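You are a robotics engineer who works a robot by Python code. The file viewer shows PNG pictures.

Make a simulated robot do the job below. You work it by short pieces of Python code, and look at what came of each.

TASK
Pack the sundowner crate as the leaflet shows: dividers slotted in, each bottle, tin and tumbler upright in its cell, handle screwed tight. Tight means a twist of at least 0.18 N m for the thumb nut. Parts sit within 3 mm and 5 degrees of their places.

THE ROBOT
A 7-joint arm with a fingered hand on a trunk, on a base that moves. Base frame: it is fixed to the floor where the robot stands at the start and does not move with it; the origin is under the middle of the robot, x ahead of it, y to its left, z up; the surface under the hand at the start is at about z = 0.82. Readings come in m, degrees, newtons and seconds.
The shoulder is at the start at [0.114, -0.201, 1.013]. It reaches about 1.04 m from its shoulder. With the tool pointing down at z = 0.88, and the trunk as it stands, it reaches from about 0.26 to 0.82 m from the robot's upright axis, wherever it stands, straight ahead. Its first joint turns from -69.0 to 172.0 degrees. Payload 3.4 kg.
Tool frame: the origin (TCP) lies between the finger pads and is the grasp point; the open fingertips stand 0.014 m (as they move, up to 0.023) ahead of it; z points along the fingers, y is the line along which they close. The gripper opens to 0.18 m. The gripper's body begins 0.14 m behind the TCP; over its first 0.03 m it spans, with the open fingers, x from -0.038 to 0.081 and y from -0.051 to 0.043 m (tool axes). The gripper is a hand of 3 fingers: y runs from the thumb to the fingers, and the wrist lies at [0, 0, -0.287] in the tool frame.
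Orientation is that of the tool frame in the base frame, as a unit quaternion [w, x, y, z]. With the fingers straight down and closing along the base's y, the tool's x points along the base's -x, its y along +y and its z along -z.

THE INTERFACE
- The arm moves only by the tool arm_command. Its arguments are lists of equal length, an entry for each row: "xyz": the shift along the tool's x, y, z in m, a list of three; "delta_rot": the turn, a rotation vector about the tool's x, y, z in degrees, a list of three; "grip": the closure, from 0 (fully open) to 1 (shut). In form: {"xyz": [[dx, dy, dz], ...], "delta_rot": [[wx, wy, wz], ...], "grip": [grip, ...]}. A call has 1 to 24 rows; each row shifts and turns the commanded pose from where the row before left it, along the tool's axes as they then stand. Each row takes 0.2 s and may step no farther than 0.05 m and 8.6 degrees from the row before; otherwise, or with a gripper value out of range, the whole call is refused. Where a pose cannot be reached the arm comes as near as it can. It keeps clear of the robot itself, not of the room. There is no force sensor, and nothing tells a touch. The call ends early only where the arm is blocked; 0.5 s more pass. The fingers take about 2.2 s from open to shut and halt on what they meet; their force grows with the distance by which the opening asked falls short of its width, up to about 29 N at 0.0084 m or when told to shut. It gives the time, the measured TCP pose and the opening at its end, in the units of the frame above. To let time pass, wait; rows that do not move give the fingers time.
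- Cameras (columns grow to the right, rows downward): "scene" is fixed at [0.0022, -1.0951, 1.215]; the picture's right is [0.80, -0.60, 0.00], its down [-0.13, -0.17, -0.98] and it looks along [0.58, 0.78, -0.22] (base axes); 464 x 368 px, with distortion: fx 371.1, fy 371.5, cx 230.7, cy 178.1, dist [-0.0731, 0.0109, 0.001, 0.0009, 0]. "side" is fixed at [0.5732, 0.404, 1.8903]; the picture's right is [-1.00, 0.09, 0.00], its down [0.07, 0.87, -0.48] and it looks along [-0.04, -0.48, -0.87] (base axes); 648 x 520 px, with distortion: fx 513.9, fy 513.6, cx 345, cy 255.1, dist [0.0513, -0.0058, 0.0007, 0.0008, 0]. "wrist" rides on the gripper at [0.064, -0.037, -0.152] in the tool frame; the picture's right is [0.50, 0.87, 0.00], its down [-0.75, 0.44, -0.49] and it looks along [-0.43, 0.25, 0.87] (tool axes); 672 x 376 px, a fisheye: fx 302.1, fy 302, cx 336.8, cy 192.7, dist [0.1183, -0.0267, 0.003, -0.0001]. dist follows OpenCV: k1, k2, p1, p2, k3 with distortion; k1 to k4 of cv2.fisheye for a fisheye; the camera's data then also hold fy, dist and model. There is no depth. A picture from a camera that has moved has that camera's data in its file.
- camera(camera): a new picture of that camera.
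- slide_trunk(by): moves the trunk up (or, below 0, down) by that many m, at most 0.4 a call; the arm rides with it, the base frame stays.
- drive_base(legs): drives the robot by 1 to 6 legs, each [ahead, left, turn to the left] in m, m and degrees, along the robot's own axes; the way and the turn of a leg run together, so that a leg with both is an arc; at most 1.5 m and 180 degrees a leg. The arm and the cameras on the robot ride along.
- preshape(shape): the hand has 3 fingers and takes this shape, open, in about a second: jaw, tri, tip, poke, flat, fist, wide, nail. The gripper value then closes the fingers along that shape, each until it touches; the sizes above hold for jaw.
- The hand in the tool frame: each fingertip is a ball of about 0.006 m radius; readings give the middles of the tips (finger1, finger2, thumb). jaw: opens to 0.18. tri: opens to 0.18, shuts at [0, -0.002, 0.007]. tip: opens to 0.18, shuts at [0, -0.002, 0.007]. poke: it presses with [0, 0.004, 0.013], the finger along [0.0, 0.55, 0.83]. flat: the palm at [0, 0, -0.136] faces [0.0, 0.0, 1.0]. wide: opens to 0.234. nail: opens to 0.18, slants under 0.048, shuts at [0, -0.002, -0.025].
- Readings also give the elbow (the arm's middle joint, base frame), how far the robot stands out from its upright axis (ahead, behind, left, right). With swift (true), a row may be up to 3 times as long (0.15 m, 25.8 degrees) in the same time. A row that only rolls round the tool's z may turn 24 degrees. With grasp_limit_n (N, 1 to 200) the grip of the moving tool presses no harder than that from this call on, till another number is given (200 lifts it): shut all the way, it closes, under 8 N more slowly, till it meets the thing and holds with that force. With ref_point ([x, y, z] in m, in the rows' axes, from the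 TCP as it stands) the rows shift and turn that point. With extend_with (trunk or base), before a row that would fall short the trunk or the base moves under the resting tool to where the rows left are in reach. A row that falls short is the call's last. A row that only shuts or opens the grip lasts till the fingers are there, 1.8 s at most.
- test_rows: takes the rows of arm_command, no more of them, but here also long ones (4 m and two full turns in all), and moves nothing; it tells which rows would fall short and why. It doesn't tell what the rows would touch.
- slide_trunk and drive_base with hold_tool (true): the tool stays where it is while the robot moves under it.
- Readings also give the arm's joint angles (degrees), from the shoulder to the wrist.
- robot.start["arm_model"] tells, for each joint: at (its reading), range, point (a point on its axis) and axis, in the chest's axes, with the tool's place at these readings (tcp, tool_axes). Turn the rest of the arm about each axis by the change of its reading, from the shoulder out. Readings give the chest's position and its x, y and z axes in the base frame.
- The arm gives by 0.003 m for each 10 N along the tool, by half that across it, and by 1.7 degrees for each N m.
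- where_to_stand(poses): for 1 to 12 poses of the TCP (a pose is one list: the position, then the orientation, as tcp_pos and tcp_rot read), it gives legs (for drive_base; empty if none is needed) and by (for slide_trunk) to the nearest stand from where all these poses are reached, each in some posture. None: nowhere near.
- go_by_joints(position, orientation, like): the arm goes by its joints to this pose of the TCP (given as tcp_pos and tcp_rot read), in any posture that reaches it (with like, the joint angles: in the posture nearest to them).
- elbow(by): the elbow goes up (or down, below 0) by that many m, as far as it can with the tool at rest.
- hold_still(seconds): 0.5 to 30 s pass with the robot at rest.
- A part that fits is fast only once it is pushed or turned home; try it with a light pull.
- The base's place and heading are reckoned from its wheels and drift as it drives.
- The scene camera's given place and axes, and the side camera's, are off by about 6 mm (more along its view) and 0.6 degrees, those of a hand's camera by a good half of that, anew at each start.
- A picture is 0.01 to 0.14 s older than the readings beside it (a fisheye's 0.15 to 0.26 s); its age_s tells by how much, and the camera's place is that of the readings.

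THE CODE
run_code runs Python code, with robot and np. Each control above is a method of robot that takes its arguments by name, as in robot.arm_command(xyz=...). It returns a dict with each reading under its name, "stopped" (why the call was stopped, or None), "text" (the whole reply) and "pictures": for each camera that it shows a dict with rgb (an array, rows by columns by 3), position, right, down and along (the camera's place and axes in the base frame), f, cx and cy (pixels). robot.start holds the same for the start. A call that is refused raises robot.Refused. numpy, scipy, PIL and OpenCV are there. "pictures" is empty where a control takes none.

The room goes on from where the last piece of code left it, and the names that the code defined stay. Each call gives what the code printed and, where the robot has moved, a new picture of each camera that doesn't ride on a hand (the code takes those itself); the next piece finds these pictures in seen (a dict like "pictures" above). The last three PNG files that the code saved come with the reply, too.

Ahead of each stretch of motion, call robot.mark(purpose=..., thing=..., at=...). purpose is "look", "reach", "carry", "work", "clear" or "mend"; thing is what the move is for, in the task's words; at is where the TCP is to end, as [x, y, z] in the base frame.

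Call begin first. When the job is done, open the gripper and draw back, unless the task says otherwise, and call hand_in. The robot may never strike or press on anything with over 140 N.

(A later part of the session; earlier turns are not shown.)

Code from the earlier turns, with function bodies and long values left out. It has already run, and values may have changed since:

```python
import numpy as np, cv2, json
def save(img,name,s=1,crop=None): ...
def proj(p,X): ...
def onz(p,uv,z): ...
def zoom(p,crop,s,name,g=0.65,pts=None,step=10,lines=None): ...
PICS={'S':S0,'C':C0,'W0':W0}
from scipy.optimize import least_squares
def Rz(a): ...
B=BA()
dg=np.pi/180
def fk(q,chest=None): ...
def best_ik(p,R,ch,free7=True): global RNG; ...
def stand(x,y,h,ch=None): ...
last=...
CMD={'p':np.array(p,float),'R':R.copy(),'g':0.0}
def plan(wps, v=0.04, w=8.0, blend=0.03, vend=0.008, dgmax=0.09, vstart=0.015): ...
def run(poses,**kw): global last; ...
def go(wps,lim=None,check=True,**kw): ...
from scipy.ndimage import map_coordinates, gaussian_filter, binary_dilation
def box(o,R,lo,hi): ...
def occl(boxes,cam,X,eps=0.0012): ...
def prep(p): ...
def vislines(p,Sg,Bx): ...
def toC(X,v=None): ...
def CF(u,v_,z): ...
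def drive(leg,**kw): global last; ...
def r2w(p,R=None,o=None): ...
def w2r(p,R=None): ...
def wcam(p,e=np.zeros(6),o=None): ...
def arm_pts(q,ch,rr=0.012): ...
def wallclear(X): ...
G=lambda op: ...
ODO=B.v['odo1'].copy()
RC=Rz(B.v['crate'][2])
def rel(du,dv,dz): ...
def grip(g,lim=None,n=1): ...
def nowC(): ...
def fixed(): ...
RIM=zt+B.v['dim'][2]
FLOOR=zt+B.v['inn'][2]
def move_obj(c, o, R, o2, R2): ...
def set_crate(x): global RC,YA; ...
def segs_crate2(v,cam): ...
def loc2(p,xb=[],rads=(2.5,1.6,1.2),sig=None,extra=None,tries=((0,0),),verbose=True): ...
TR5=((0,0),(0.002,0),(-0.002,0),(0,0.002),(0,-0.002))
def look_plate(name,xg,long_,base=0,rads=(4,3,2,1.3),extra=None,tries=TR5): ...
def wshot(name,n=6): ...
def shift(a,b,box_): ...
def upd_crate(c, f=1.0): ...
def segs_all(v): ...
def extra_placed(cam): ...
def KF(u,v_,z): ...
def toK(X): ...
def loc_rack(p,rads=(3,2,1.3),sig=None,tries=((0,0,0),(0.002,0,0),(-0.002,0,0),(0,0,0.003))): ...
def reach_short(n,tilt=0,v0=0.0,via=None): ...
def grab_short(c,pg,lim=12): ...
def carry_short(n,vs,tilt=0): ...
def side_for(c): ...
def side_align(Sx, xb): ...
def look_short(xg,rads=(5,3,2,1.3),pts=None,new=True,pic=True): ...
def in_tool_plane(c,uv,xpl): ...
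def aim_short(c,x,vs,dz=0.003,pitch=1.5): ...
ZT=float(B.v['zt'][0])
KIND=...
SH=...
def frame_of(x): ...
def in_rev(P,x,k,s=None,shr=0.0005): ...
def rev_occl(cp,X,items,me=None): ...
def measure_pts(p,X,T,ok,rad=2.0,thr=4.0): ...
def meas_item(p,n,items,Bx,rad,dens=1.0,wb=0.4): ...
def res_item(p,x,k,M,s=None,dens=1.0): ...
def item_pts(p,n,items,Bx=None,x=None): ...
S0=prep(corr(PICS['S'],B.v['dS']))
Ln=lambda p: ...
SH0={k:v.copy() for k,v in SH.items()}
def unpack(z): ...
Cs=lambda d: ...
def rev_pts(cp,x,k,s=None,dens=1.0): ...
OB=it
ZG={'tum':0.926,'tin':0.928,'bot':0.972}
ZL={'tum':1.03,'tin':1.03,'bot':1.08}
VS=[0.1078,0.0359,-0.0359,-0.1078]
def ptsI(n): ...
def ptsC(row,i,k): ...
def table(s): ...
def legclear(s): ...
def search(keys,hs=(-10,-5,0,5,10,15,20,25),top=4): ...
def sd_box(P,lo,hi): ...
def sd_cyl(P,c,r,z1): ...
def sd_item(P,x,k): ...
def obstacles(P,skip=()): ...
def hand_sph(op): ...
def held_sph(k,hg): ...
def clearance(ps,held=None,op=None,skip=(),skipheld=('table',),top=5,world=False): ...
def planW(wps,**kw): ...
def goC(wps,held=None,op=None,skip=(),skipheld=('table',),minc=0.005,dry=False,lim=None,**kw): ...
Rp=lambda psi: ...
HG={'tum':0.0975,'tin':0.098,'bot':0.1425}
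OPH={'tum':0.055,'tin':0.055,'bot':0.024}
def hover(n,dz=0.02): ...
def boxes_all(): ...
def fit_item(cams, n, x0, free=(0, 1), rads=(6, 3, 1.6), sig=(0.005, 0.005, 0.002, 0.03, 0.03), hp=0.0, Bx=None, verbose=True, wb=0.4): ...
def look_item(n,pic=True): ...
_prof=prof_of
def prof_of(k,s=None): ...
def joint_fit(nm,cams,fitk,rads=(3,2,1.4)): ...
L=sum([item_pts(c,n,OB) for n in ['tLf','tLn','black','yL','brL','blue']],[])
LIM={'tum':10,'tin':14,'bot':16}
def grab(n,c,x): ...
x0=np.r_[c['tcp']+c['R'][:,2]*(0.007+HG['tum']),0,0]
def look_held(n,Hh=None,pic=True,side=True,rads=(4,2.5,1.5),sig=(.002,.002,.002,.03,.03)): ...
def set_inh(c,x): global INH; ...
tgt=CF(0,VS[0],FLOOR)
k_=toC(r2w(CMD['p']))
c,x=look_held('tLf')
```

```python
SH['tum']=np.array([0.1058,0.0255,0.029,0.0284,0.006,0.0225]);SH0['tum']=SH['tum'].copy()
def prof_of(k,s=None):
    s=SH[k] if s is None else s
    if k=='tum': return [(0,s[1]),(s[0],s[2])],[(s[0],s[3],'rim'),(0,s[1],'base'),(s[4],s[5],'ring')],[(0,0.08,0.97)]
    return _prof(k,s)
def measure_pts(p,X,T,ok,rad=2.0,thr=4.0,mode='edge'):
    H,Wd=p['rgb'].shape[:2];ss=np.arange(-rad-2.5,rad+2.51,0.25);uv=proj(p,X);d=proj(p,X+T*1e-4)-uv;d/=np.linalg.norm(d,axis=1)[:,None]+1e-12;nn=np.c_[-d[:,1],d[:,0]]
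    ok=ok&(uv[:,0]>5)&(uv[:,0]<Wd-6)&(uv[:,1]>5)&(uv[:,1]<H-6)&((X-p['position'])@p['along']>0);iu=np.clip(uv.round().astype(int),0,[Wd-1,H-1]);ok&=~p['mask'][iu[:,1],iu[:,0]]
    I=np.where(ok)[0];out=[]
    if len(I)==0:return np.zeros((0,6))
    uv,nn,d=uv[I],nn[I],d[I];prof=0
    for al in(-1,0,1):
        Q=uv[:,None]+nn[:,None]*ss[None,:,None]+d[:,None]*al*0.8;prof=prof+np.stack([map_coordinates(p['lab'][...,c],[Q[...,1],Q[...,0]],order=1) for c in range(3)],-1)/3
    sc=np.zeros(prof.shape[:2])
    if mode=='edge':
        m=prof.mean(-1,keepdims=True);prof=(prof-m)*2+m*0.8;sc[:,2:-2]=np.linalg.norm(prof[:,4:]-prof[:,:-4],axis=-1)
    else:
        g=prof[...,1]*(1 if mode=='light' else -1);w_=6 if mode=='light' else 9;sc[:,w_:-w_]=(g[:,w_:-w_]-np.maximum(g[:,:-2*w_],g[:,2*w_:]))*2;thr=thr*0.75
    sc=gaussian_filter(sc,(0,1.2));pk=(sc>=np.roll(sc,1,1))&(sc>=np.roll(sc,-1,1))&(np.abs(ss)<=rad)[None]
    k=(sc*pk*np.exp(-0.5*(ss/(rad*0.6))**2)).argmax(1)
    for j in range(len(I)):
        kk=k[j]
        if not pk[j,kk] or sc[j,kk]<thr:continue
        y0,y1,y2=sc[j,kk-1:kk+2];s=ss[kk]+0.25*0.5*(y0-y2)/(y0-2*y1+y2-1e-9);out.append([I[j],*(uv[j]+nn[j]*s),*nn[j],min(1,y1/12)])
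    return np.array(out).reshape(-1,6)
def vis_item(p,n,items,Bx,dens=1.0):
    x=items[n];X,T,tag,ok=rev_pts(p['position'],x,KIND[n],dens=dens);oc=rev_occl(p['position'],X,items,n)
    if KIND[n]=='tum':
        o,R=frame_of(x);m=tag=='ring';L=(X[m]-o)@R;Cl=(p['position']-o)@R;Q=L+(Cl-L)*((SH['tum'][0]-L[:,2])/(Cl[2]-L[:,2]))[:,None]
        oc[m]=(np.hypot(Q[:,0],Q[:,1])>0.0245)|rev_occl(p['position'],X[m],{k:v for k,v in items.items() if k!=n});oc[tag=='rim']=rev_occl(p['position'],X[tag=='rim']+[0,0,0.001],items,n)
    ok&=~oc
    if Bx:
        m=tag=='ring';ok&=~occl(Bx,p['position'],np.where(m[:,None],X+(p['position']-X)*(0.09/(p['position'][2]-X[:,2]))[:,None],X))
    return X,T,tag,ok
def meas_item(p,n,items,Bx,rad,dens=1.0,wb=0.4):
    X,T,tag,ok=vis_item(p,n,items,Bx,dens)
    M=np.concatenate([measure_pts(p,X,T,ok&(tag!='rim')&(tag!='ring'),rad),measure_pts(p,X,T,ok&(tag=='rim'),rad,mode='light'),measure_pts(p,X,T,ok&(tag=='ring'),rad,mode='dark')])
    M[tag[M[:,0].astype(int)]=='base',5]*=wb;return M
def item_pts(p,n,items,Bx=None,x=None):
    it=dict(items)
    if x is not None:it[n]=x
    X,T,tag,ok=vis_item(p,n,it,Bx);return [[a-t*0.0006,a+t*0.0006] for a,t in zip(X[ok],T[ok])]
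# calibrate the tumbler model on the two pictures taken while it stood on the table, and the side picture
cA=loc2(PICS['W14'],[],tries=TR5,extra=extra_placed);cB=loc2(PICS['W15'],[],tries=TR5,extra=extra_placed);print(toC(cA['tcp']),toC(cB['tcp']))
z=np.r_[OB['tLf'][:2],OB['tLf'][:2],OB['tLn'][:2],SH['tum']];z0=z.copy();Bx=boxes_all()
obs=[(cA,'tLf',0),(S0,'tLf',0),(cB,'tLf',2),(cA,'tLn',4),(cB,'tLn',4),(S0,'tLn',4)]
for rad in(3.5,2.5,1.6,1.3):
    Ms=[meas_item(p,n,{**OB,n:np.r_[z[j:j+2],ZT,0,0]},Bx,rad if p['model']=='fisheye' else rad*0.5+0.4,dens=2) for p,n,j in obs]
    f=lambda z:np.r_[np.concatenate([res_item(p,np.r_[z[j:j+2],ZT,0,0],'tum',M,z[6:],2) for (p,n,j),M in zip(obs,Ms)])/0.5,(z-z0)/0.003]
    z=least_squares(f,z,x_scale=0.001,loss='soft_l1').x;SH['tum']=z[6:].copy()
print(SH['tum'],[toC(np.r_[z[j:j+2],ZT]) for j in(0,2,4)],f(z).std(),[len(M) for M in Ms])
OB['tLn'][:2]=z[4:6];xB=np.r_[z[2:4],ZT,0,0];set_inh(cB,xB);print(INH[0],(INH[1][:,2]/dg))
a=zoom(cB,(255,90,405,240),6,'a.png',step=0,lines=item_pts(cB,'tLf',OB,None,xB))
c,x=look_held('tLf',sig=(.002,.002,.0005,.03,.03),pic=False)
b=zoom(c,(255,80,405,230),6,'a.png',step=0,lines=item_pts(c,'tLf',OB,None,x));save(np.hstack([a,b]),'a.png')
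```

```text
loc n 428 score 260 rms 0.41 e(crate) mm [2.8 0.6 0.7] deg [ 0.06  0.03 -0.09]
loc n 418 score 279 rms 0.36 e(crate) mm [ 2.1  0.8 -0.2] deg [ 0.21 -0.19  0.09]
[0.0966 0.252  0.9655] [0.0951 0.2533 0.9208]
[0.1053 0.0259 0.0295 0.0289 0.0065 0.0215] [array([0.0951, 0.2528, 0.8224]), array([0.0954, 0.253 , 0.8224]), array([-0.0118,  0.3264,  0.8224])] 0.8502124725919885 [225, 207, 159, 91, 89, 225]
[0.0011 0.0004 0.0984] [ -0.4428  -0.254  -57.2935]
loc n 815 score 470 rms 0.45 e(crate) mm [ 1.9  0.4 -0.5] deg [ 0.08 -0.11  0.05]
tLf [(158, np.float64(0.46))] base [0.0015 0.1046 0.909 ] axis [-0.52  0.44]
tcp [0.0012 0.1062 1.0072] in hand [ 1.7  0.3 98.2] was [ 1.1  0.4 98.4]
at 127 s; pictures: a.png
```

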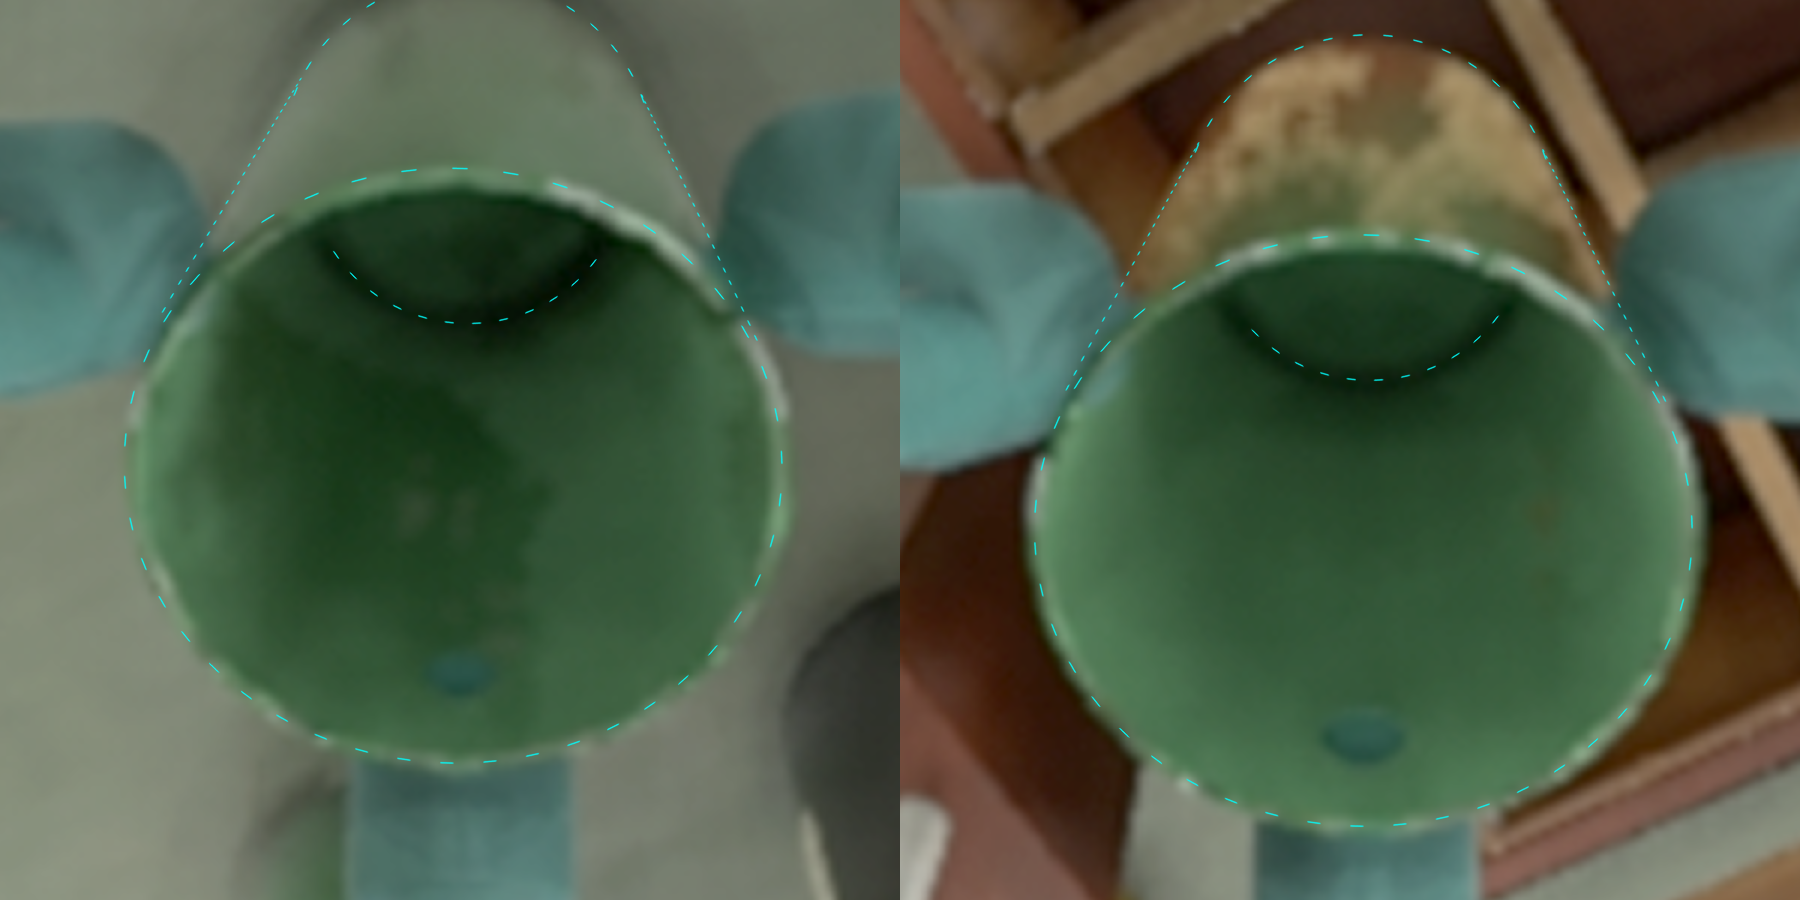

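```python
def lower_in(n,c,x,tgt,gap=0.005,level=True):
    set_inh(c,x);o,R=frame_of(x);tl=np.hypot(x[3],x[4])/dg;R2=np.eye(3) if (level and tl>0.8) else R
    p1,R1=move_obj(c,o,R,np.r_[tgt[:2],max(RIM+0.003,min(o[2]-0.004,RIM+0.02))],R2);p2,_=move_obj(c,o,R,tgt+[0,0,gap],R2)
    ps=plan([(p1,R1,None,0.005),(p2,R1,None,0.016)],vstart=0.004,vend=0.004,blend=0.002,w=1.5);clearance(ps,None,OPH[KIND[n]],skip=(n,),top=3);run(ps)
lower_in('tLf',c,x,tgt)
c,x=look_held('tLf',sig=(.0015,.0015,.0005,.02,.02));print('to go mm',(RC.T@(tgt-x[:3])*1e3).round(1))
```

```text
6 rows; clearance mm: [('hand-post', 13, 'row1'), ('hand-crate', 23, 'row5'), ('hand-stud', 26, 'row5')]
t 128.5 tcp [0.5505, 0.0335, 0.9346] err mm [ 0.2 -1.4 -0.5] deg [ 0.04  0.25 -0.1 ] open 0.052 q [122.9, 18.4, -123.9, 109.2, -67.8, 60.9, 55.5] stopped None
loc n 891 score 480 rms 0.48 e(crate) mm [ 0.5 -0.2  0.5] deg [-0.29 -0.33  0.12]
tLf [(148, np.float64(0.31))] base [0.0004 0.1075 0.837 ] axis [-0.87  0.7 ]
tcp [-0.0007  0.1096  0.9349] in hand [ 1.7 -0.  97.9] was [ 1.7  0.3 98.2]
to go mm [-0.4  0.3 -5.9]
at 129 s; pictures: scene, side, a.png
```

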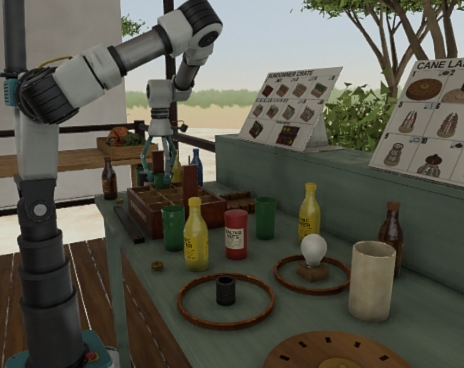

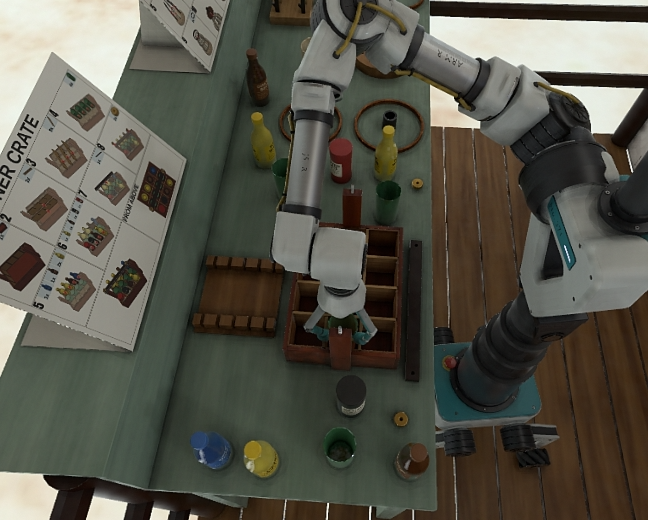

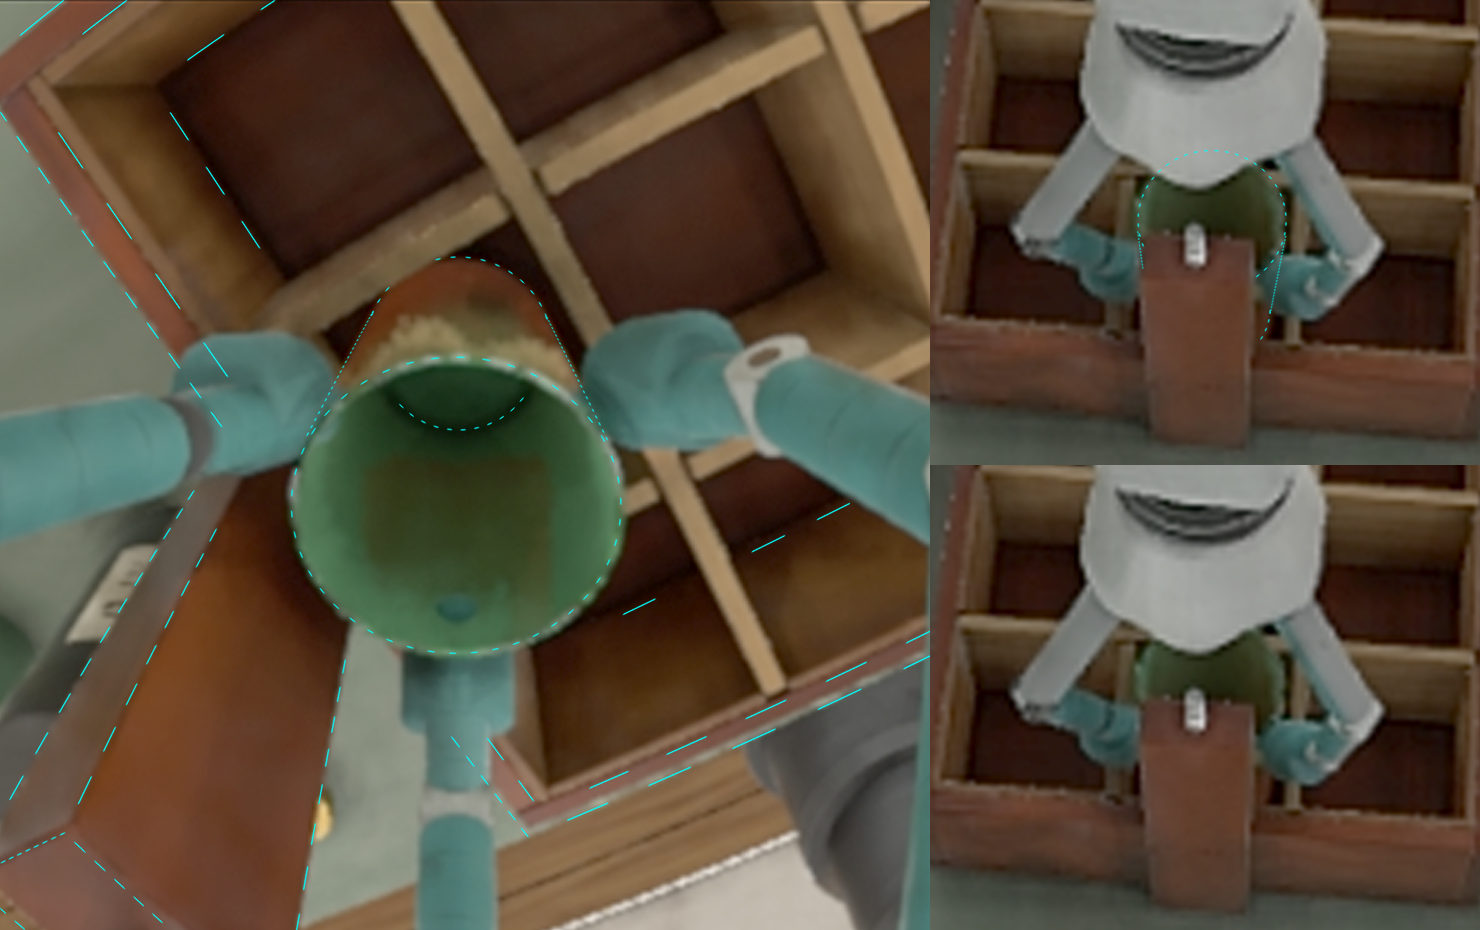

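```python
OPR={'tum':0.069,'tin':0.068,'bot':0.042};THING={'tum':'tumbler','tin':'tin','bot':'bottle'}
def set_down(n,c,x,tgt,extra=0.0008,gain=0.8):
    k=KIND[n];d=RC.T@(tgt-x[:3]);d[:2]*=gain;assert -0.012<d[2]<0
    go([(rel(d[0],d[1],d[2]*0.5),),(rel(d[0],d[1],d[2]-extra),)],v=0.0022,vstart=0.002,vend=0.0015,check=False,blend=0.001)
    robot.mark(purpose='clear',thing=THING[k],at=[float(a) for a in r2w(CMD['p'])]);grip(G(OPR[k]));return look_placed(n,tgt)
def look_placed(n,tgt,pic=True):
    k=KIND[n];OB[n]=np.r_[tgt,0,0];Wn=wshot('W17');xb=[box(OB[m][:3],RC,[-0.03,-0.03,0],[0.03,0.03,SH[KIND[m]][0]]) for m in OB]
    c=loc2(Wn,xb,tries=TR5,extra=extra_placed);x=fit_item([c],n,OB[n],free=(0,1,2),rads=(5,2.5,1.5),sig=(.004,.004,.0007,1,1),hp=0.1)
    print('off centre mm',(RC.T@(x[:3]-tgt)*1e3).round(1),'tcp rel',(RC.T@(c['tcp']-x[:3])*1e3).round(1));OB[n][:2]=x[:2]
    if pic:
        Sc,Bc=segs_all(B.v);zoom(c,(180,0,490,310),3,'a.png',step=0,lines=item_pts(c,n,OB,Bc,x)+vislines(c,Sc,Bc+xb))
    return c,x
c,x=set_down('tLf',c,x,tgt)
```

```text
t 129.9 tcp [0.5508, 0.0338, 0.93] err mm [ 0.8 -1.3  1.6] deg [ 0.04  0.25 -0.1 ] open 0.0522 q [122.5, 17.8, -124.8, 109.0, -68.0, 59.9, 55.6] stopped None
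t 131.1 tcp [0.5502, 0.0333, 0.9279] err mm [ 0.2 -1.8 -0.5] deg [-0.12  0.22 -0.1 ] open 0.0683 q [122.4, 17.8, -124.9, 109.1, -68.2, 59.7, 55.7] stopped None
loc n 1077 score 502 rms 0.5 e(crate) mm [ 2.1  0.2 -1.3] deg [ 0.1  -0.17  0.09]
tLf [(183, np.float64(0.44))] base [-0.0011  0.1083  0.8317] axis [0. 0.]
off centre mm [-1.1  0.5  0.6] tcp rel [ 0.7  1.  95.5]
at 131 s; pictures: scene, side, a.png
```

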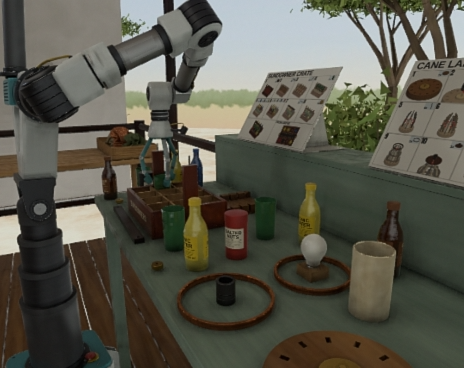

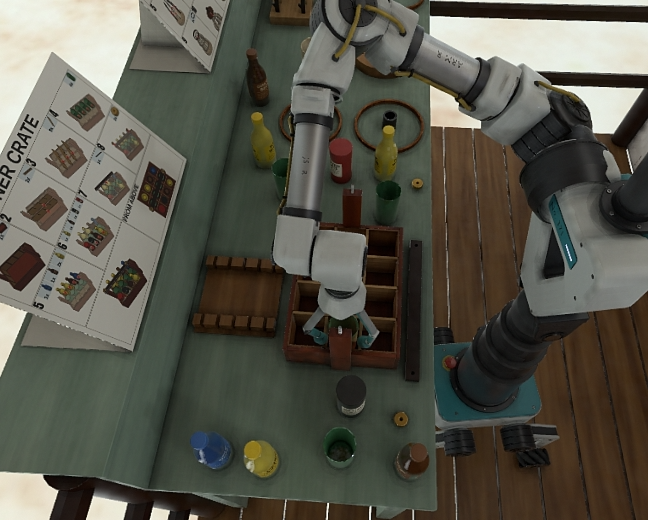

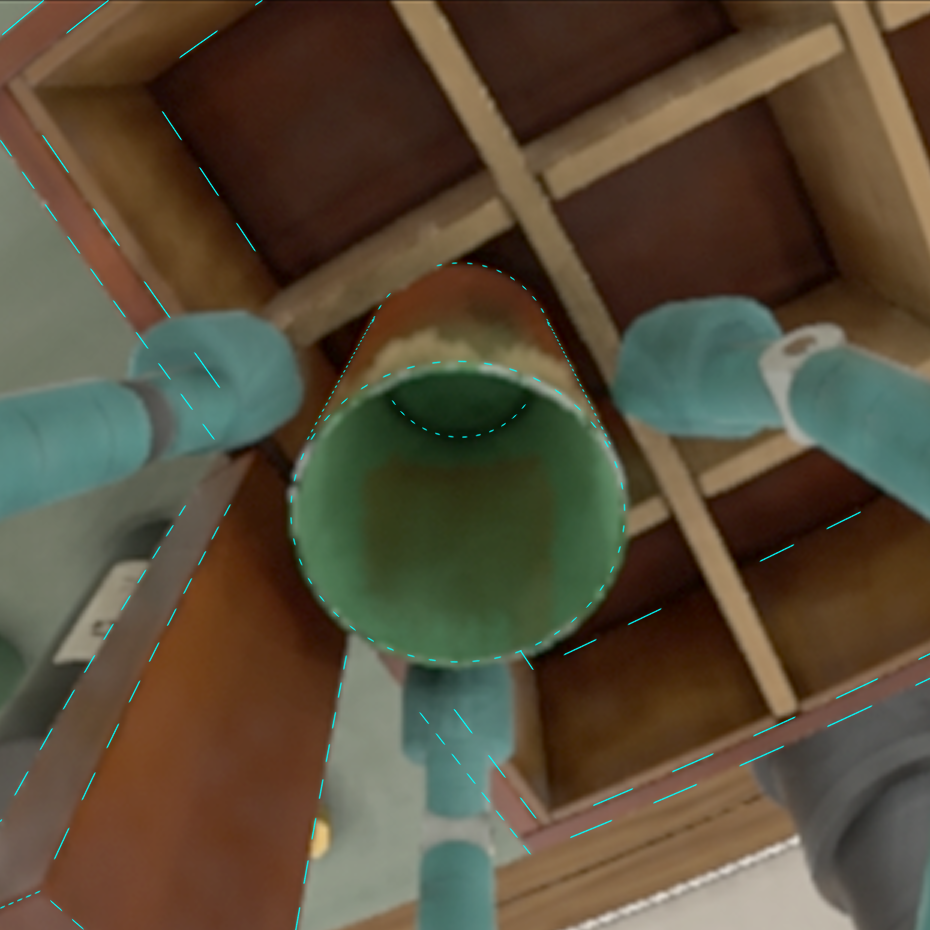

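```python
def look_item(n,pic=True,loc=True):
    Wn=wshot('W14');k=KIND[n]
    if loc:
        xb=[box(OB[m][:3],RC,[-0.03,-0.03,0],[0.03,0.03,SH[KIND[m]][0]]) for m in OB];c=loc2(Wn,xb,tries=TR5,extra=extra_placed)
        if len(c['M'])<250:c=prep(wcam(Wn))
    else:c=prep(wcam(Wn))
    x=fit_item([c],n,OB[n],free=(0,1,2),sig=(.004,.004,.0006,1,1),hp=0.1)
    print('shift from earlier estimate mm',(RC.T@(x[:3]-OB[n][:3])*1e3).round(1),'tcp rel mm',(RC.T@(c['tcp']-x[:3])*1e3).round(1))
    if pic:zoom(c,(130,20,540,376),2.5,'a.png',step=0,lines=item_pts(c,n,OB,None,x))
    return c,x
robot.mark(purpose='reach',thing='tumbler',at=[float(a) for a in np.r_[OB['tLn'][:2],0.923]])
k_=nowC()
goC([(CF(k_[0],k_[1],0.965),None,None,0.014),(CF(k_[0],k_[1]+0.005,1.075),),(CF(-0.008,0.25,1.078),None,G(0.078)),(hover('tLn',0.06),),(hover('tLn'),None,None,0.018)],vstart=0.008,blend=0.045,minc=0.003)
c,x=look_item('tLn')
```

```text
15 rows; clearance mm: [('hand-tLf', 2, 'row0'), ('hand-post', 11, 'row4'), ('hand-stud', 18, 'row8'), ('hand-crate', 19, 'row0'), ('hand-tLn', 24, 'row14')]
Traceback (most recent call last):
  File "code124", line 13, in <module>
    goC([(CF(k_[0],k_[1],0.965),None,None,0.014),(CF(k_[0],k_[1]+0.005,1.075),),(CF(-0.008,0.25,1.078),None,G(0.078)),(hover('tLn',0.06),),(hover('tLn'),None,None,0.018)],vstart=0.008,blend=0.045,minc=0.003)
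    ~~~^^^^^^^^^^^^^^^^^^^^^^^^^^^^^^^^^^^^^^^^^^^^^^^^^^^^^^^^^^^^^^^^^^^^^^^^^^^^^^^^^^^^^^^^^^^^^^^^^^^^^^^^^^^^^^^^^^^^^^^^^^^^^^^^^^^^^^^^^^^^^^^^^^^^^^^^^^^^^^^^^^^^^^^^^^^^^^^^^^^^^^^^^^^^^^^^^^^^^^^^
  File "code115", line 60, in goC
    if m<minc:raise RuntimeError('too close')
              ^^^^^^^^^^^^^^^^^^^^^^^^^^^^^^^
RuntimeError: too close
at 131 s; pictures: scene, side
```

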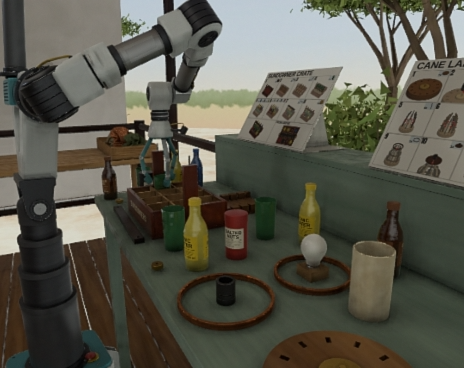

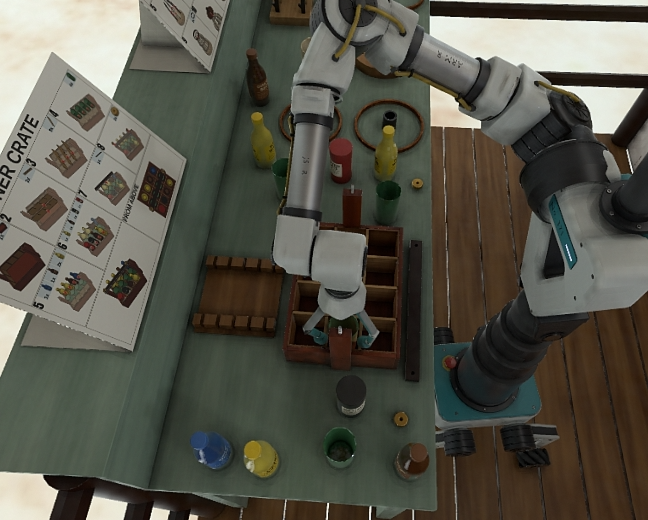

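```python
OPR['tum']=0.075;OPR['tin']=0.072
goC([(CF(k_[0],k_[1],k_[2]+0.004),None,G(0.076),0.003),(CF(k_[0],k_[1],0.965),None,None,0.014),(CF(k_[0],k_[1]+0.003,1.075),),(CF(-0.008,0.25,1.078),None,G(0.078)),(hover('tLn',0.06),),(hover('tLn'),None,None,0.018)],vstart=0.003,blend=0.045,minc=0.001)
c,x=look_item('tLn')
```

```text
16 rows; clearance mm: [('hand-tLf', 5, 'row0'), ('hand-post', 12, 'row6'), ('hand-crate', 17, 'row0'), ('hand-stud', 18, 'row9'), ('hand-tLn', 24, 'row15')]
t 134.8 tcp [0.5755, 0.2483, 0.9613] err mm [-0.5 -1.4  0.6] deg [-0.12  0.22 -0.1 ] open 0.0769 q [119.3, -10.7, -118.2, 76.9, -54.5, 67.5, 52.9] stopped None
loc n 172 score 102 rms 0.31 e(crate) mm [1.8 0.8 0.8] deg [-0.04  0.15  0.  ]
tLn [(199, np.float64(0.35))] base [-0.0137  0.3255  0.8218] axis [0. 0.]
shift from earlier estimate mm [-1.9 -0.9 -0.6] tcp rel mm [  1.5  -0.6 138.3]
at 135 s; pictures: scene, side, a.png
```

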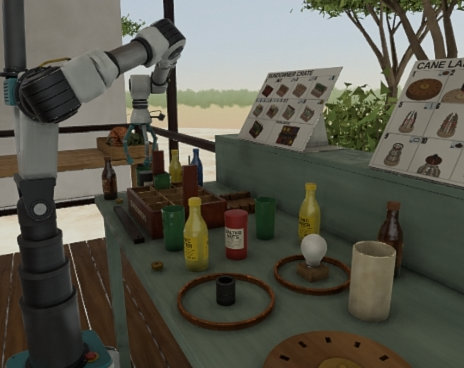

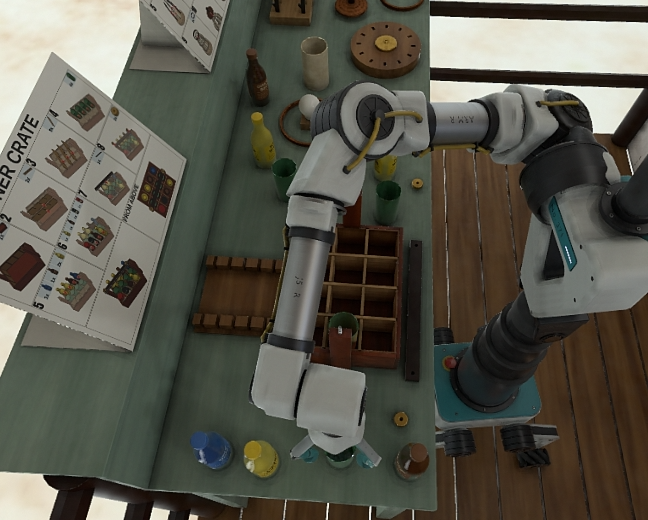

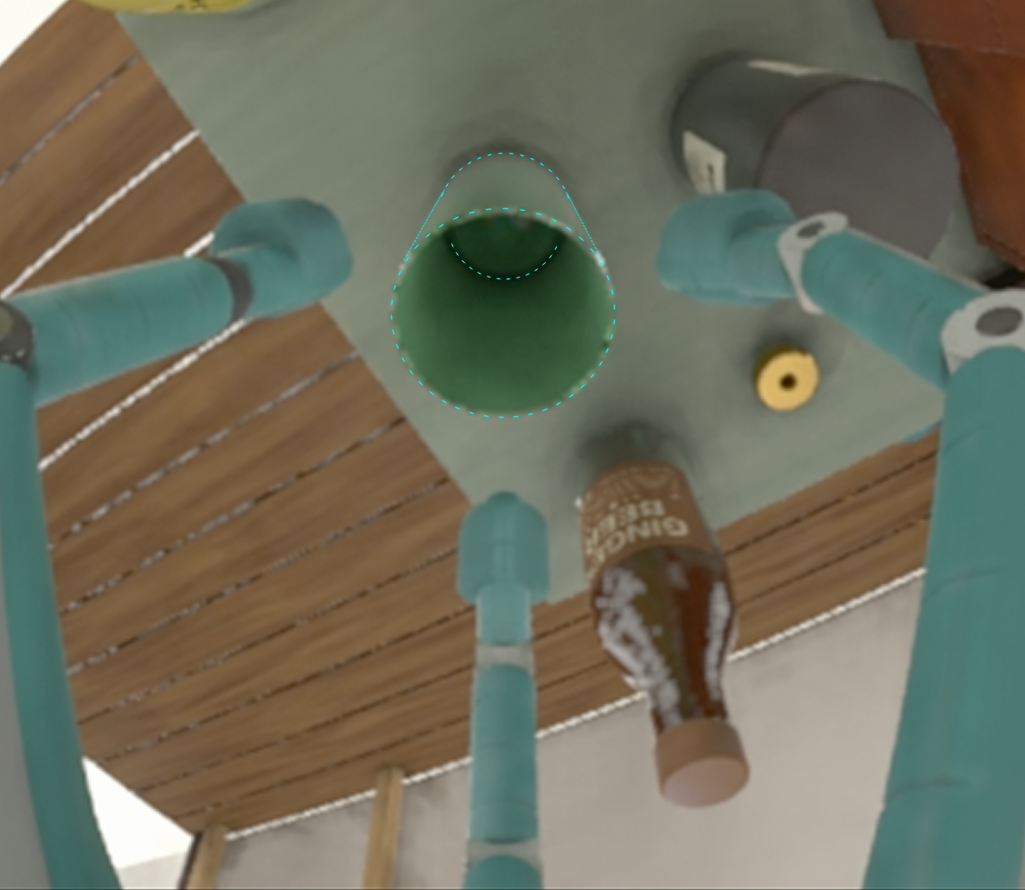

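```python
def grab(n,c,x,pic=False):
    k=KIND[n];d=x[:3]+[0,0,HG[k]+0.0058]-c['tcp'];dv=Rz(-ODO[2])@d;print('step mm',(RC.T@d*1e3).round(1))
    assert np.hypot(*d[:2])<0.012 and -0.065<d[2]<-0.02
    ps=plan([(CMD['p']+dv*[1,1,0.4],),(CMD['p']+dv,)],v=0.014,vstart=0.008,vend=0.005,blend=0.008);assert clearance(ps,skip=(n,),top=3)>0.004;run(ps)
    grip(1.0,lim=LIM[k]);tp=np.array(last['fingertips']);print('tip radii',np.hypot(tp[:,0],tp[:,1]).round(4))
    c2=prep(wcam(wshot('W15')));x0=np.r_[c2['tcp']+c2['R'][:,2]*(0.0058+HG[k]),0,0];x0[2]=c2['tcp'][2]-(c['tcp'][2]-x[2]+d[2]-0.0008)
    x2=fit_item([c2],n,x0,free=(0,1,2,3,4),rads=(4,2.5,1.5),sig=(.002,.002,.001,.01,.01),hp=HG[k]);set_inh(c2,x2);print('in hand',(INH[0]*1e3).round(1))
    if pic:zoom(c2,(130,20,540,376),2.5,'a.png',step=0,lines=item_pts(c2,n,OB,None,x2))
    return c2,x2
def carry(n,tgt,via,R=None,dry=False,minc=0.006,lift=0.022,**kw):
    k=KIND[n];hz=INH[0][2];k_=nowC();t=toC(tgt)
    if not dry:robot.mark(purpose='carry',thing=THING[k],at=[float(a) for a in tgt+[0,0,hz]])
    return goC([(CF(k_[0],k_[1],k_[2]+lift),None,None,0.012)]+via+[(CF(t[0],t[1],RIM+0.011+hz),R,None,0.01)],held=held_sph(k,hz-0.007),op=last['opening'],skip=(n,),vstart=0.006,vend=0.005,blend=0.03,dry=dry,minc=minc,**kw)
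SIGH=(.0015,.0015,.0006,.025,.025)
c,x=grab('tLn',c,x)
tgt=CF(0,VS[1],FLOOR)
carry('tLn',tgt,[(CF(-0.005,0.322,1.05),None,None,0.03),(CF(0.08,0.2,1.058),),(CF(0.08,0.085,1.055),),(CF(0.002,0.034,1.04),None,None,0.025)])
c,x=look_held('tLn',sig=SIGH)
```

```text
step mm [ -1.5   0.6 -38.5]
4 rows; clearance mm: [('hand-black', 12, 'row3'), ('hand-brL', 47, 'row3'), ('hand-yL', 55, 'row3')]
t 136.2 tcp [0.5744, 0.2504, 0.9222] err mm [-0.3 -0.1 -0. ] deg [-0.12  0.22 -0.1 ] open 0.0769 q [116.2, -11.9, -120.3, 76.9, -56.6, 64.4, 53.9] stopped None
t 137.9 tcp [0.5745, 0.2502, 0.9218] err mm [-0.2 -0.3 -0.4] deg [-0.12  0.22 -0.1 ] open 0.0516 q [116.1, -11.9, -120.3, 77.0, -56.7, 64.4, 54.0] stopped None
tip radii [0.0319 0.0341 0.0298]
tLn [(143, np.float64(0.24))] base [-0.0139  0.3272  0.8228] axis [-0.81 -0.77]
in hand [-0.2 -0.1 98.9]
20 rows; clearance mm: [('load-crate', 11, 'row19'), ('load-tLf', 14, 'row15'), ('hand-black', 21, 'row0'), ('load-black', 28, 'row7'), ('load-post', 32, 'row10')]
t 142.4 tcp [0.5403, -0.0399, 1.0081] err mm [-0.5 -1.  -0.6] deg [-0.12  0.22 -0.1 ] open 0.0512 q [131.0, 32.0, -122.7, 115.6, -64.3, 69.0, 48.6] stopped None
loc n 922 score 549 rms 0.46 e(crate) mm [ 1.5 -0.3  1.3] deg [ 0.16 -0.01  0.07]
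tLn [(160, np.float64(0.45))] base [0.0018 0.0342 0.9111] axis [-1.19 -0.65]
tcp [0.0017 0.0344 1.0102] in hand [ 0.6 -0.3 99.1] was [-0.2 -0.1 98.9]
at 142 s; pictures: scene, side, a.png
```

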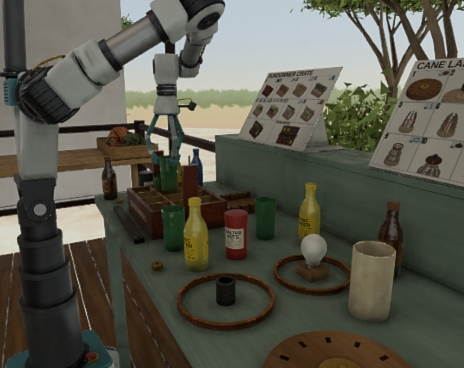

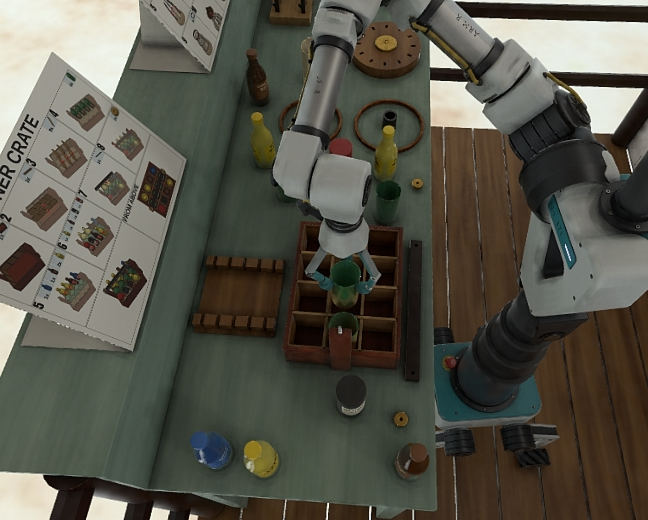

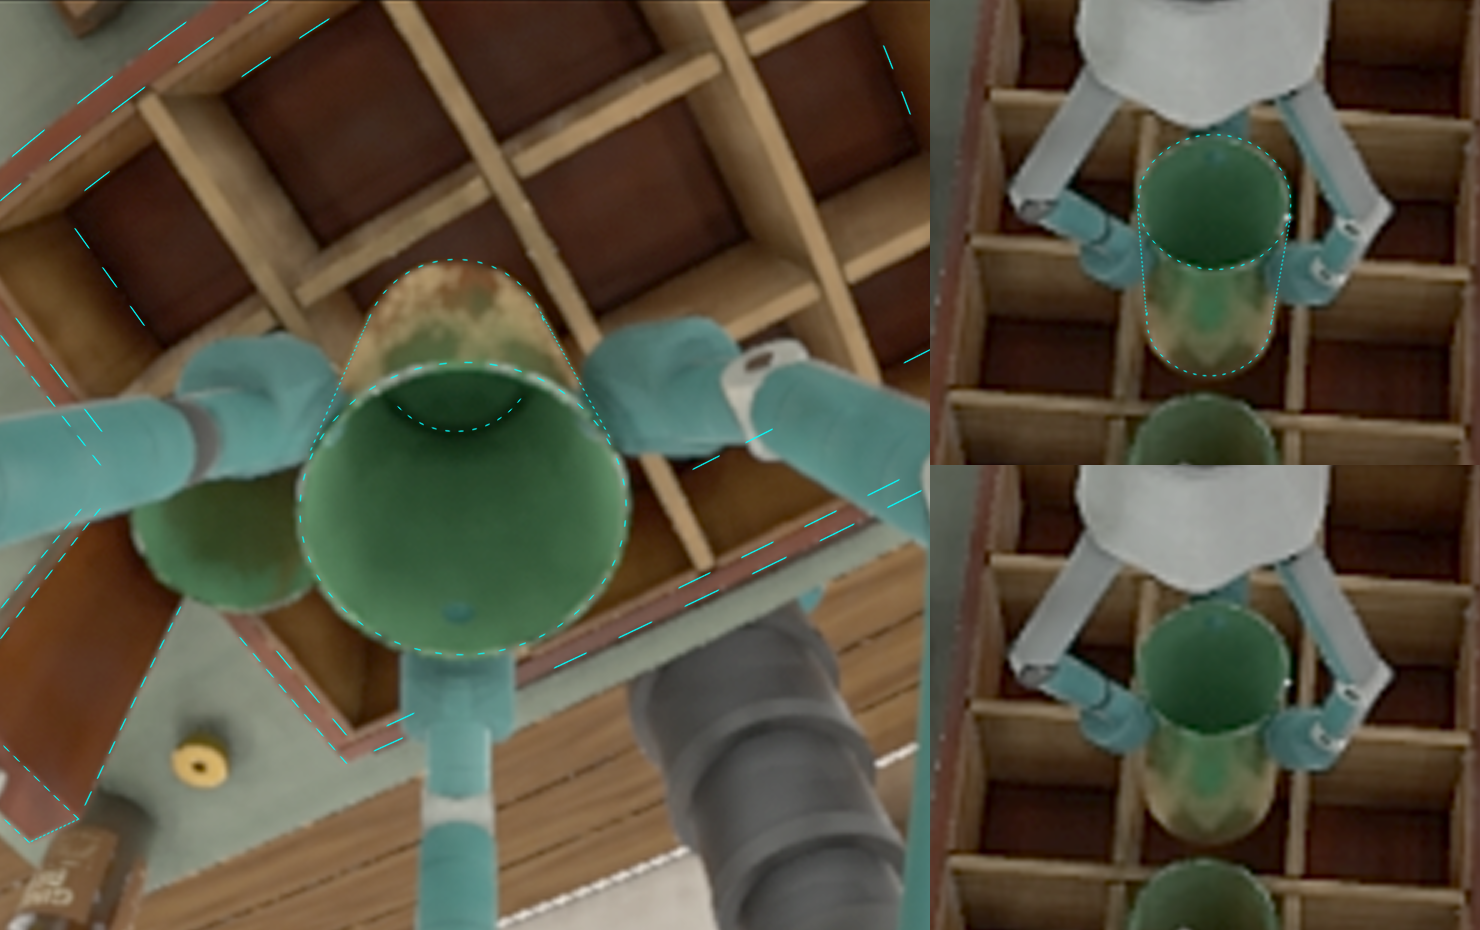

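```python
def place(n,c,x,tgt,level=True):
    lower_in(n,c,x,tgt,level=level);c,x=look_held(n,sig=SIGH,side=False);d=RC.T@(tgt-x[:3]);print('to go mm',(d*1e3).round(1))
    if np.hypot(*d[:2])>0.0028 or not -0.009<d[2]<-0.001:print('CHECK');return c,x
    return set_down(n,c,x,tgt,extra=0.0003)
c,x=place('tLn',c,x,tgt)
```

```text
7 rows; clearance mm: [('hand-crate', 21, 'row6'), ('hand-tLf', 24, 'row6'), ('hand-stud', 67, 'row6')]
t 144.4 tcp [0.5417, -0.0382, 0.9321] err mm [ 0.2 -2.  -1.5] deg [0.03 0.13 0.06] open 0.051 q [124.2, 28.8, -126.9, 115.2, -70.7, 62.5, 51.5] stopped None
loc n 1007 score 545 rms 0.46 e(crate) mm [ 2.6  0.9 -1.9] deg [ 0.11  0.06 -0.01]
tLn [(142, np.float64(0.45))] base [0.001  0.0354 0.8336] axis [0.14 0.68]
tcp [0.0028 0.0373 0.9327] in hand [ 1.2  0.2 99.1] was [ 0.6 -0.3 99.1]
to go mm [-1.   0.5 -2.5]
t 145.1 tcp [0.5416, -0.0376, 0.9309] err mm [ 0.8 -2.   0.1] deg [0.03 0.13 0.06] open 0.051 q [124.1, 28.8, -126.9, 115.3, -70.8, 62.4, 51.7] stopped None
t 146.5 tcp [0.5412, -0.0372, 0.9314] err mm [ 0.4 -1.6  0.6] deg [0.03 0.13 0.06] open 0.0748 q [124.0, 28.7, -127.0, 115.3, -70.9, 62.3, 51.7] stopped None
loc n 1066 score 586 rms 0.47 e(crate) mm [2.  1.4 0. ] deg [ 0.18 -0.01 -0.05]
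tLn [(190, np.float64(0.5))] base [0.0003 0.0355 0.8314] axis [0. 0.]
off centre mm [ 0.3 -0.4  0.3] tcp rel [ 1.9  1.8 98.2]
at 147 s; pictures: scene, side, a.png
```

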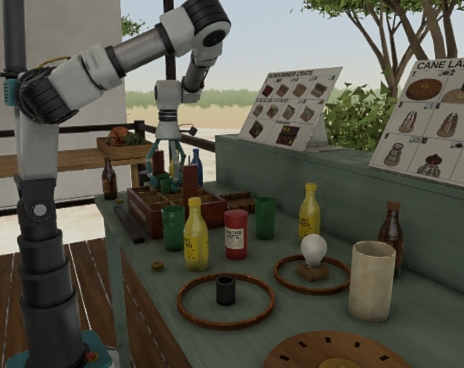

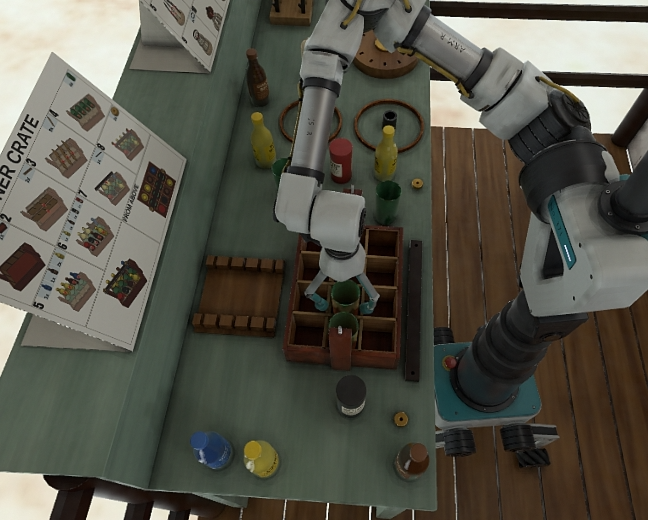

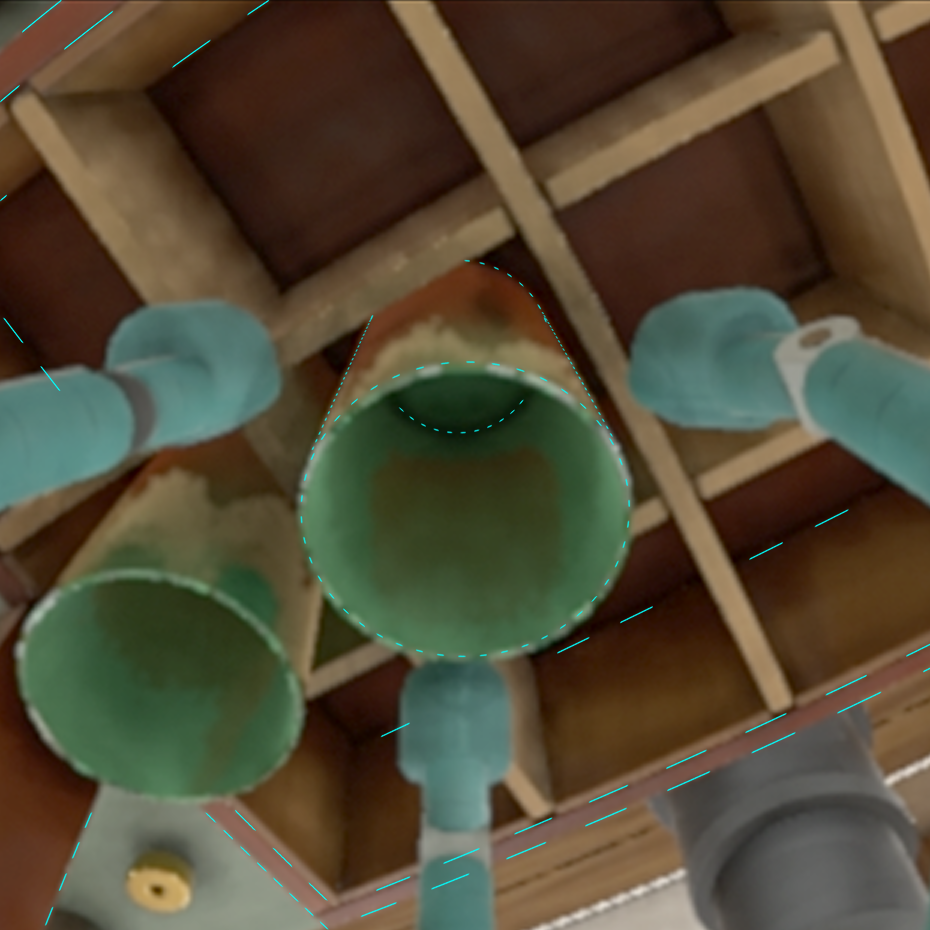

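```python
print('deck edge',onz(S0,[(440,128),(600,136)],0.0).round(3))
for z_ in(0.45,0.5,0.9,1.0):print(z_,onz(S0,[(500,77),(500,12)],z_).round(3))
print(last['elbow'],last['stands out'],last['robot x, y, heading'])
sR=(0.08,-0.19,0)
for n,psi in(('tRf',-90),('tRn',-60),('yRf',-90),('yRn',-90),('brR',-60)):
    for z_ in(ZG[KIND[n]],ZL[KIND[n]]):
        q,m=best_ik(np.r_[OB[n][:2],z_],Rp(psi),stand(*sR));p_,R_,pts=fk(q,stand(*sR));hs=arm_pts(q,stand(*sR))[2]
        print(n,z_,np.round(q),round(m),'elbow',np.round(pts[3],2),'housing clear',round(min(wallclear(X) for _,X in hs),3))
```

```text
deck edge [[-0.03  -1.304  0.   ]
 [-0.771 -1.183  0.   ]]
0.45 [[-0.162 -1.136  0.45 ]
 [-0.248 -1.516  0.45 ]]
0.5 [[-0.136 -1.082  0.5  ]
 [-0.219 -1.449  0.5  ]]
0.9 [[ 0.07  -0.654  0.9  ]
 [ 0.011 -0.916  0.9  ]]
1.0 [[ 0.121 -0.547  1.   ]
 [ 0.068 -0.782  1.   ]]
[0.483, -0.3448, 1.3803] [0.521, 0.276, 0.25, 0.449] [0.1384, 0.0175, -0.1]
tRf 0.926 [ 100.   43. -102.   86.  -84.   84.  -40.] 31 elbow [ 0.41 -0.63  1.25] housing clear 0.15
tRf 1.03 [ 111.   43. -103.   84.  -77.   91.  -41.] 24 elbow [ 0.41 -0.63  1.3 ] housing clear 0.202
tRn 0.926 [ 104.   45. -102.  128.  -87.   82.  -29.] 16 elbow [ 0.41 -0.64  1.26] housing clear 0.359
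tRn 1.03 [116.  45. -99. 126. -72.  87. -32.] 18 elbow [ 0.39 -0.64  1.33] housing clear 0.411
yRf 0.972 [ 104.   47. -102.   70.  -82.   89.  -59.] 26 elbow [ 0.4  -0.65  1.26] housing clear 0.125
yRf 1.08 [ 114.   45. -105.   66.  -76.   97.  -61.] 18 elbow [ 0.39 -0.64  1.32] housing clear 0.18
yRn 0.972 [102.  71. -93. 132. -84.  93. -20.] 12 elbow [ 0.27 -0.75  1.24] housing clear 0.375
yRn 1.08 [122.  69. -96. 127. -69. 100. -21.] 15 elbow [ 0.26 -0.74  1.3 ] housing clear 0.429
brR 0.972 [ 102.   53. -101.   43.  -84.   91. -121.] 24 elbow [ 0.37 -0.68  1.25] housing clear 0.122
brR 1.08 [ 112.   49. -104.   37.  -83.  100. -124.] 15 elbow [ 0.38 -0.66  1.3 ] housing clear 0.176
at 147 s; pictures: none, as the robot has not moved
```

```python
def out_wps(n,h=0.035):
    k_=nowC();return [(CF(k_[0],k_[1],k_[2]+h),None,None,0.014)]
def drive_to(s,**kw):
    o=np.array(last['robot x, y, heading']);tw=w2r(np.r_[s[0],s[1],0]);d=Rz(-o[2]*dg)@(tw-np.r_[o[:2],0]);return drive([d[0],d[1],s[2]-ODO[2]/dg-o[2] if abs(s[2]-o[2])>1 else 0],**kw)
def drive_clear(s,held=None,op=None,skip=(),pose=None):
    o=np.array(last['robot x, y, heading']);p0,R0=pose or r2w(CMD['p'],CMD['R']);ps=[]
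    for t in np.linspace(0,1,12):
        D=Rz(t*(s[2]-o[2])*dg);ps.append((np.r_[o[:2]+t*(np.array(s[:2])-o[:2]),0]+D@(p0-np.r_[o[:2],0]),D@R0,CMD['g']))
    print('after drive',toC(ps[-1][0]).round(3));return clearance(ps,held,op,skip,world=True)
robot.mark(purpose='reach',thing='tumbler',at=[float(a) for a in np.r_[OB['tRf'][:2],0.923]])
pre=hover('tRf',0.045)-np.r_[np.array(sR[:2])-last['robot x, y, heading'][:2],0];print(toC(pre))
assert drive_clear(sR,op=0.078,pose=(pre,Rp(-90)))>0.02
goC(out_wps('tLn')+[(CF(0.04,0.015,0.99),Rp(-135)),(pre,Rp(-90),G(0.078))],vstart=0.006,minc=0.002)
drive_to(sR)
goC([(hover('tRf'),Rp(-90))],v=0.012,vstart=0.008,vend=0.006)
c,x=look_item('tRf')
```

```text
[ 0.193  -0.0648  0.9857]
after drive [ 0.169 -0.278  0.986]
11 rows; clearance mm: [('hand-tRf', 45, 'row9'), ('hand-yRf', 61, 'row10'), ('hand-leaflet', 77, 'row0'), ('hand-crate', 79, 'row3'), ('hand-wall', 80, 'row0')]
11 rows; clearance mm: [('hand-tLn', 4, 'row0'), ('hand-crate', 20, 'row0'), ('hand-tLf', 24, 'row0'), ('hand-stud', 67, 'row0'), ('hand-post', 72, 'row0')]
t 149.4 tcp [0.7151, -0.1704, 0.9846] err mm [ 0.  -1.  -1.1] deg [0.02 0.23 0.11] open 0.0765 q [118.7, 40.6, -121.1, 86.7, -69.8, 78.5, -42.2] stopped None
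base [ 0.0847 -0.1892  0.1   ]
t 151.7 tcp [0.6589, -0.3767, 0.9863] err mm [-3.1 -2.6  0.6] deg [-0.11  0.12  0.02] open 0.0765 q [118.8, 40.6, -121.1, 86.9, -69.9, 78.4, -42.0] stopped None
3 rows; clearance mm: [('hand-tRf', 24, 'row2'), ('hand-yRf', 52, 'row2'), ('hand-red', 70, 'row2'), ('hand-leaflet', 88, 'row2'), ('hand-wall', 98, 'row0')]
t 152.8 tcp [0.6528, -0.3798, 0.9613] err mm [-3.6 -3.   0.6] deg [-0.22  0.13  0.22] open 0.0765 q [117.0, 41.5, -121.6, 88.5, -71.7, 76.2, -41.0] stopped None
loc n 384 score 252 rms 0.43 e(crate) mm [ 3.1 -1.   0.2] deg [-0.21 -0.    0.18]
tRf [(190, np.float64(0.37))] base [ 0.1704 -0.2803  0.8224] axis [0. 0.]
shift from earlier estimate mm [ 1.9 -1.4  0. ] tcp rel mm [ -2.   -3.8 139.6]
at 153 s; pictures: scene, side, a.png
```

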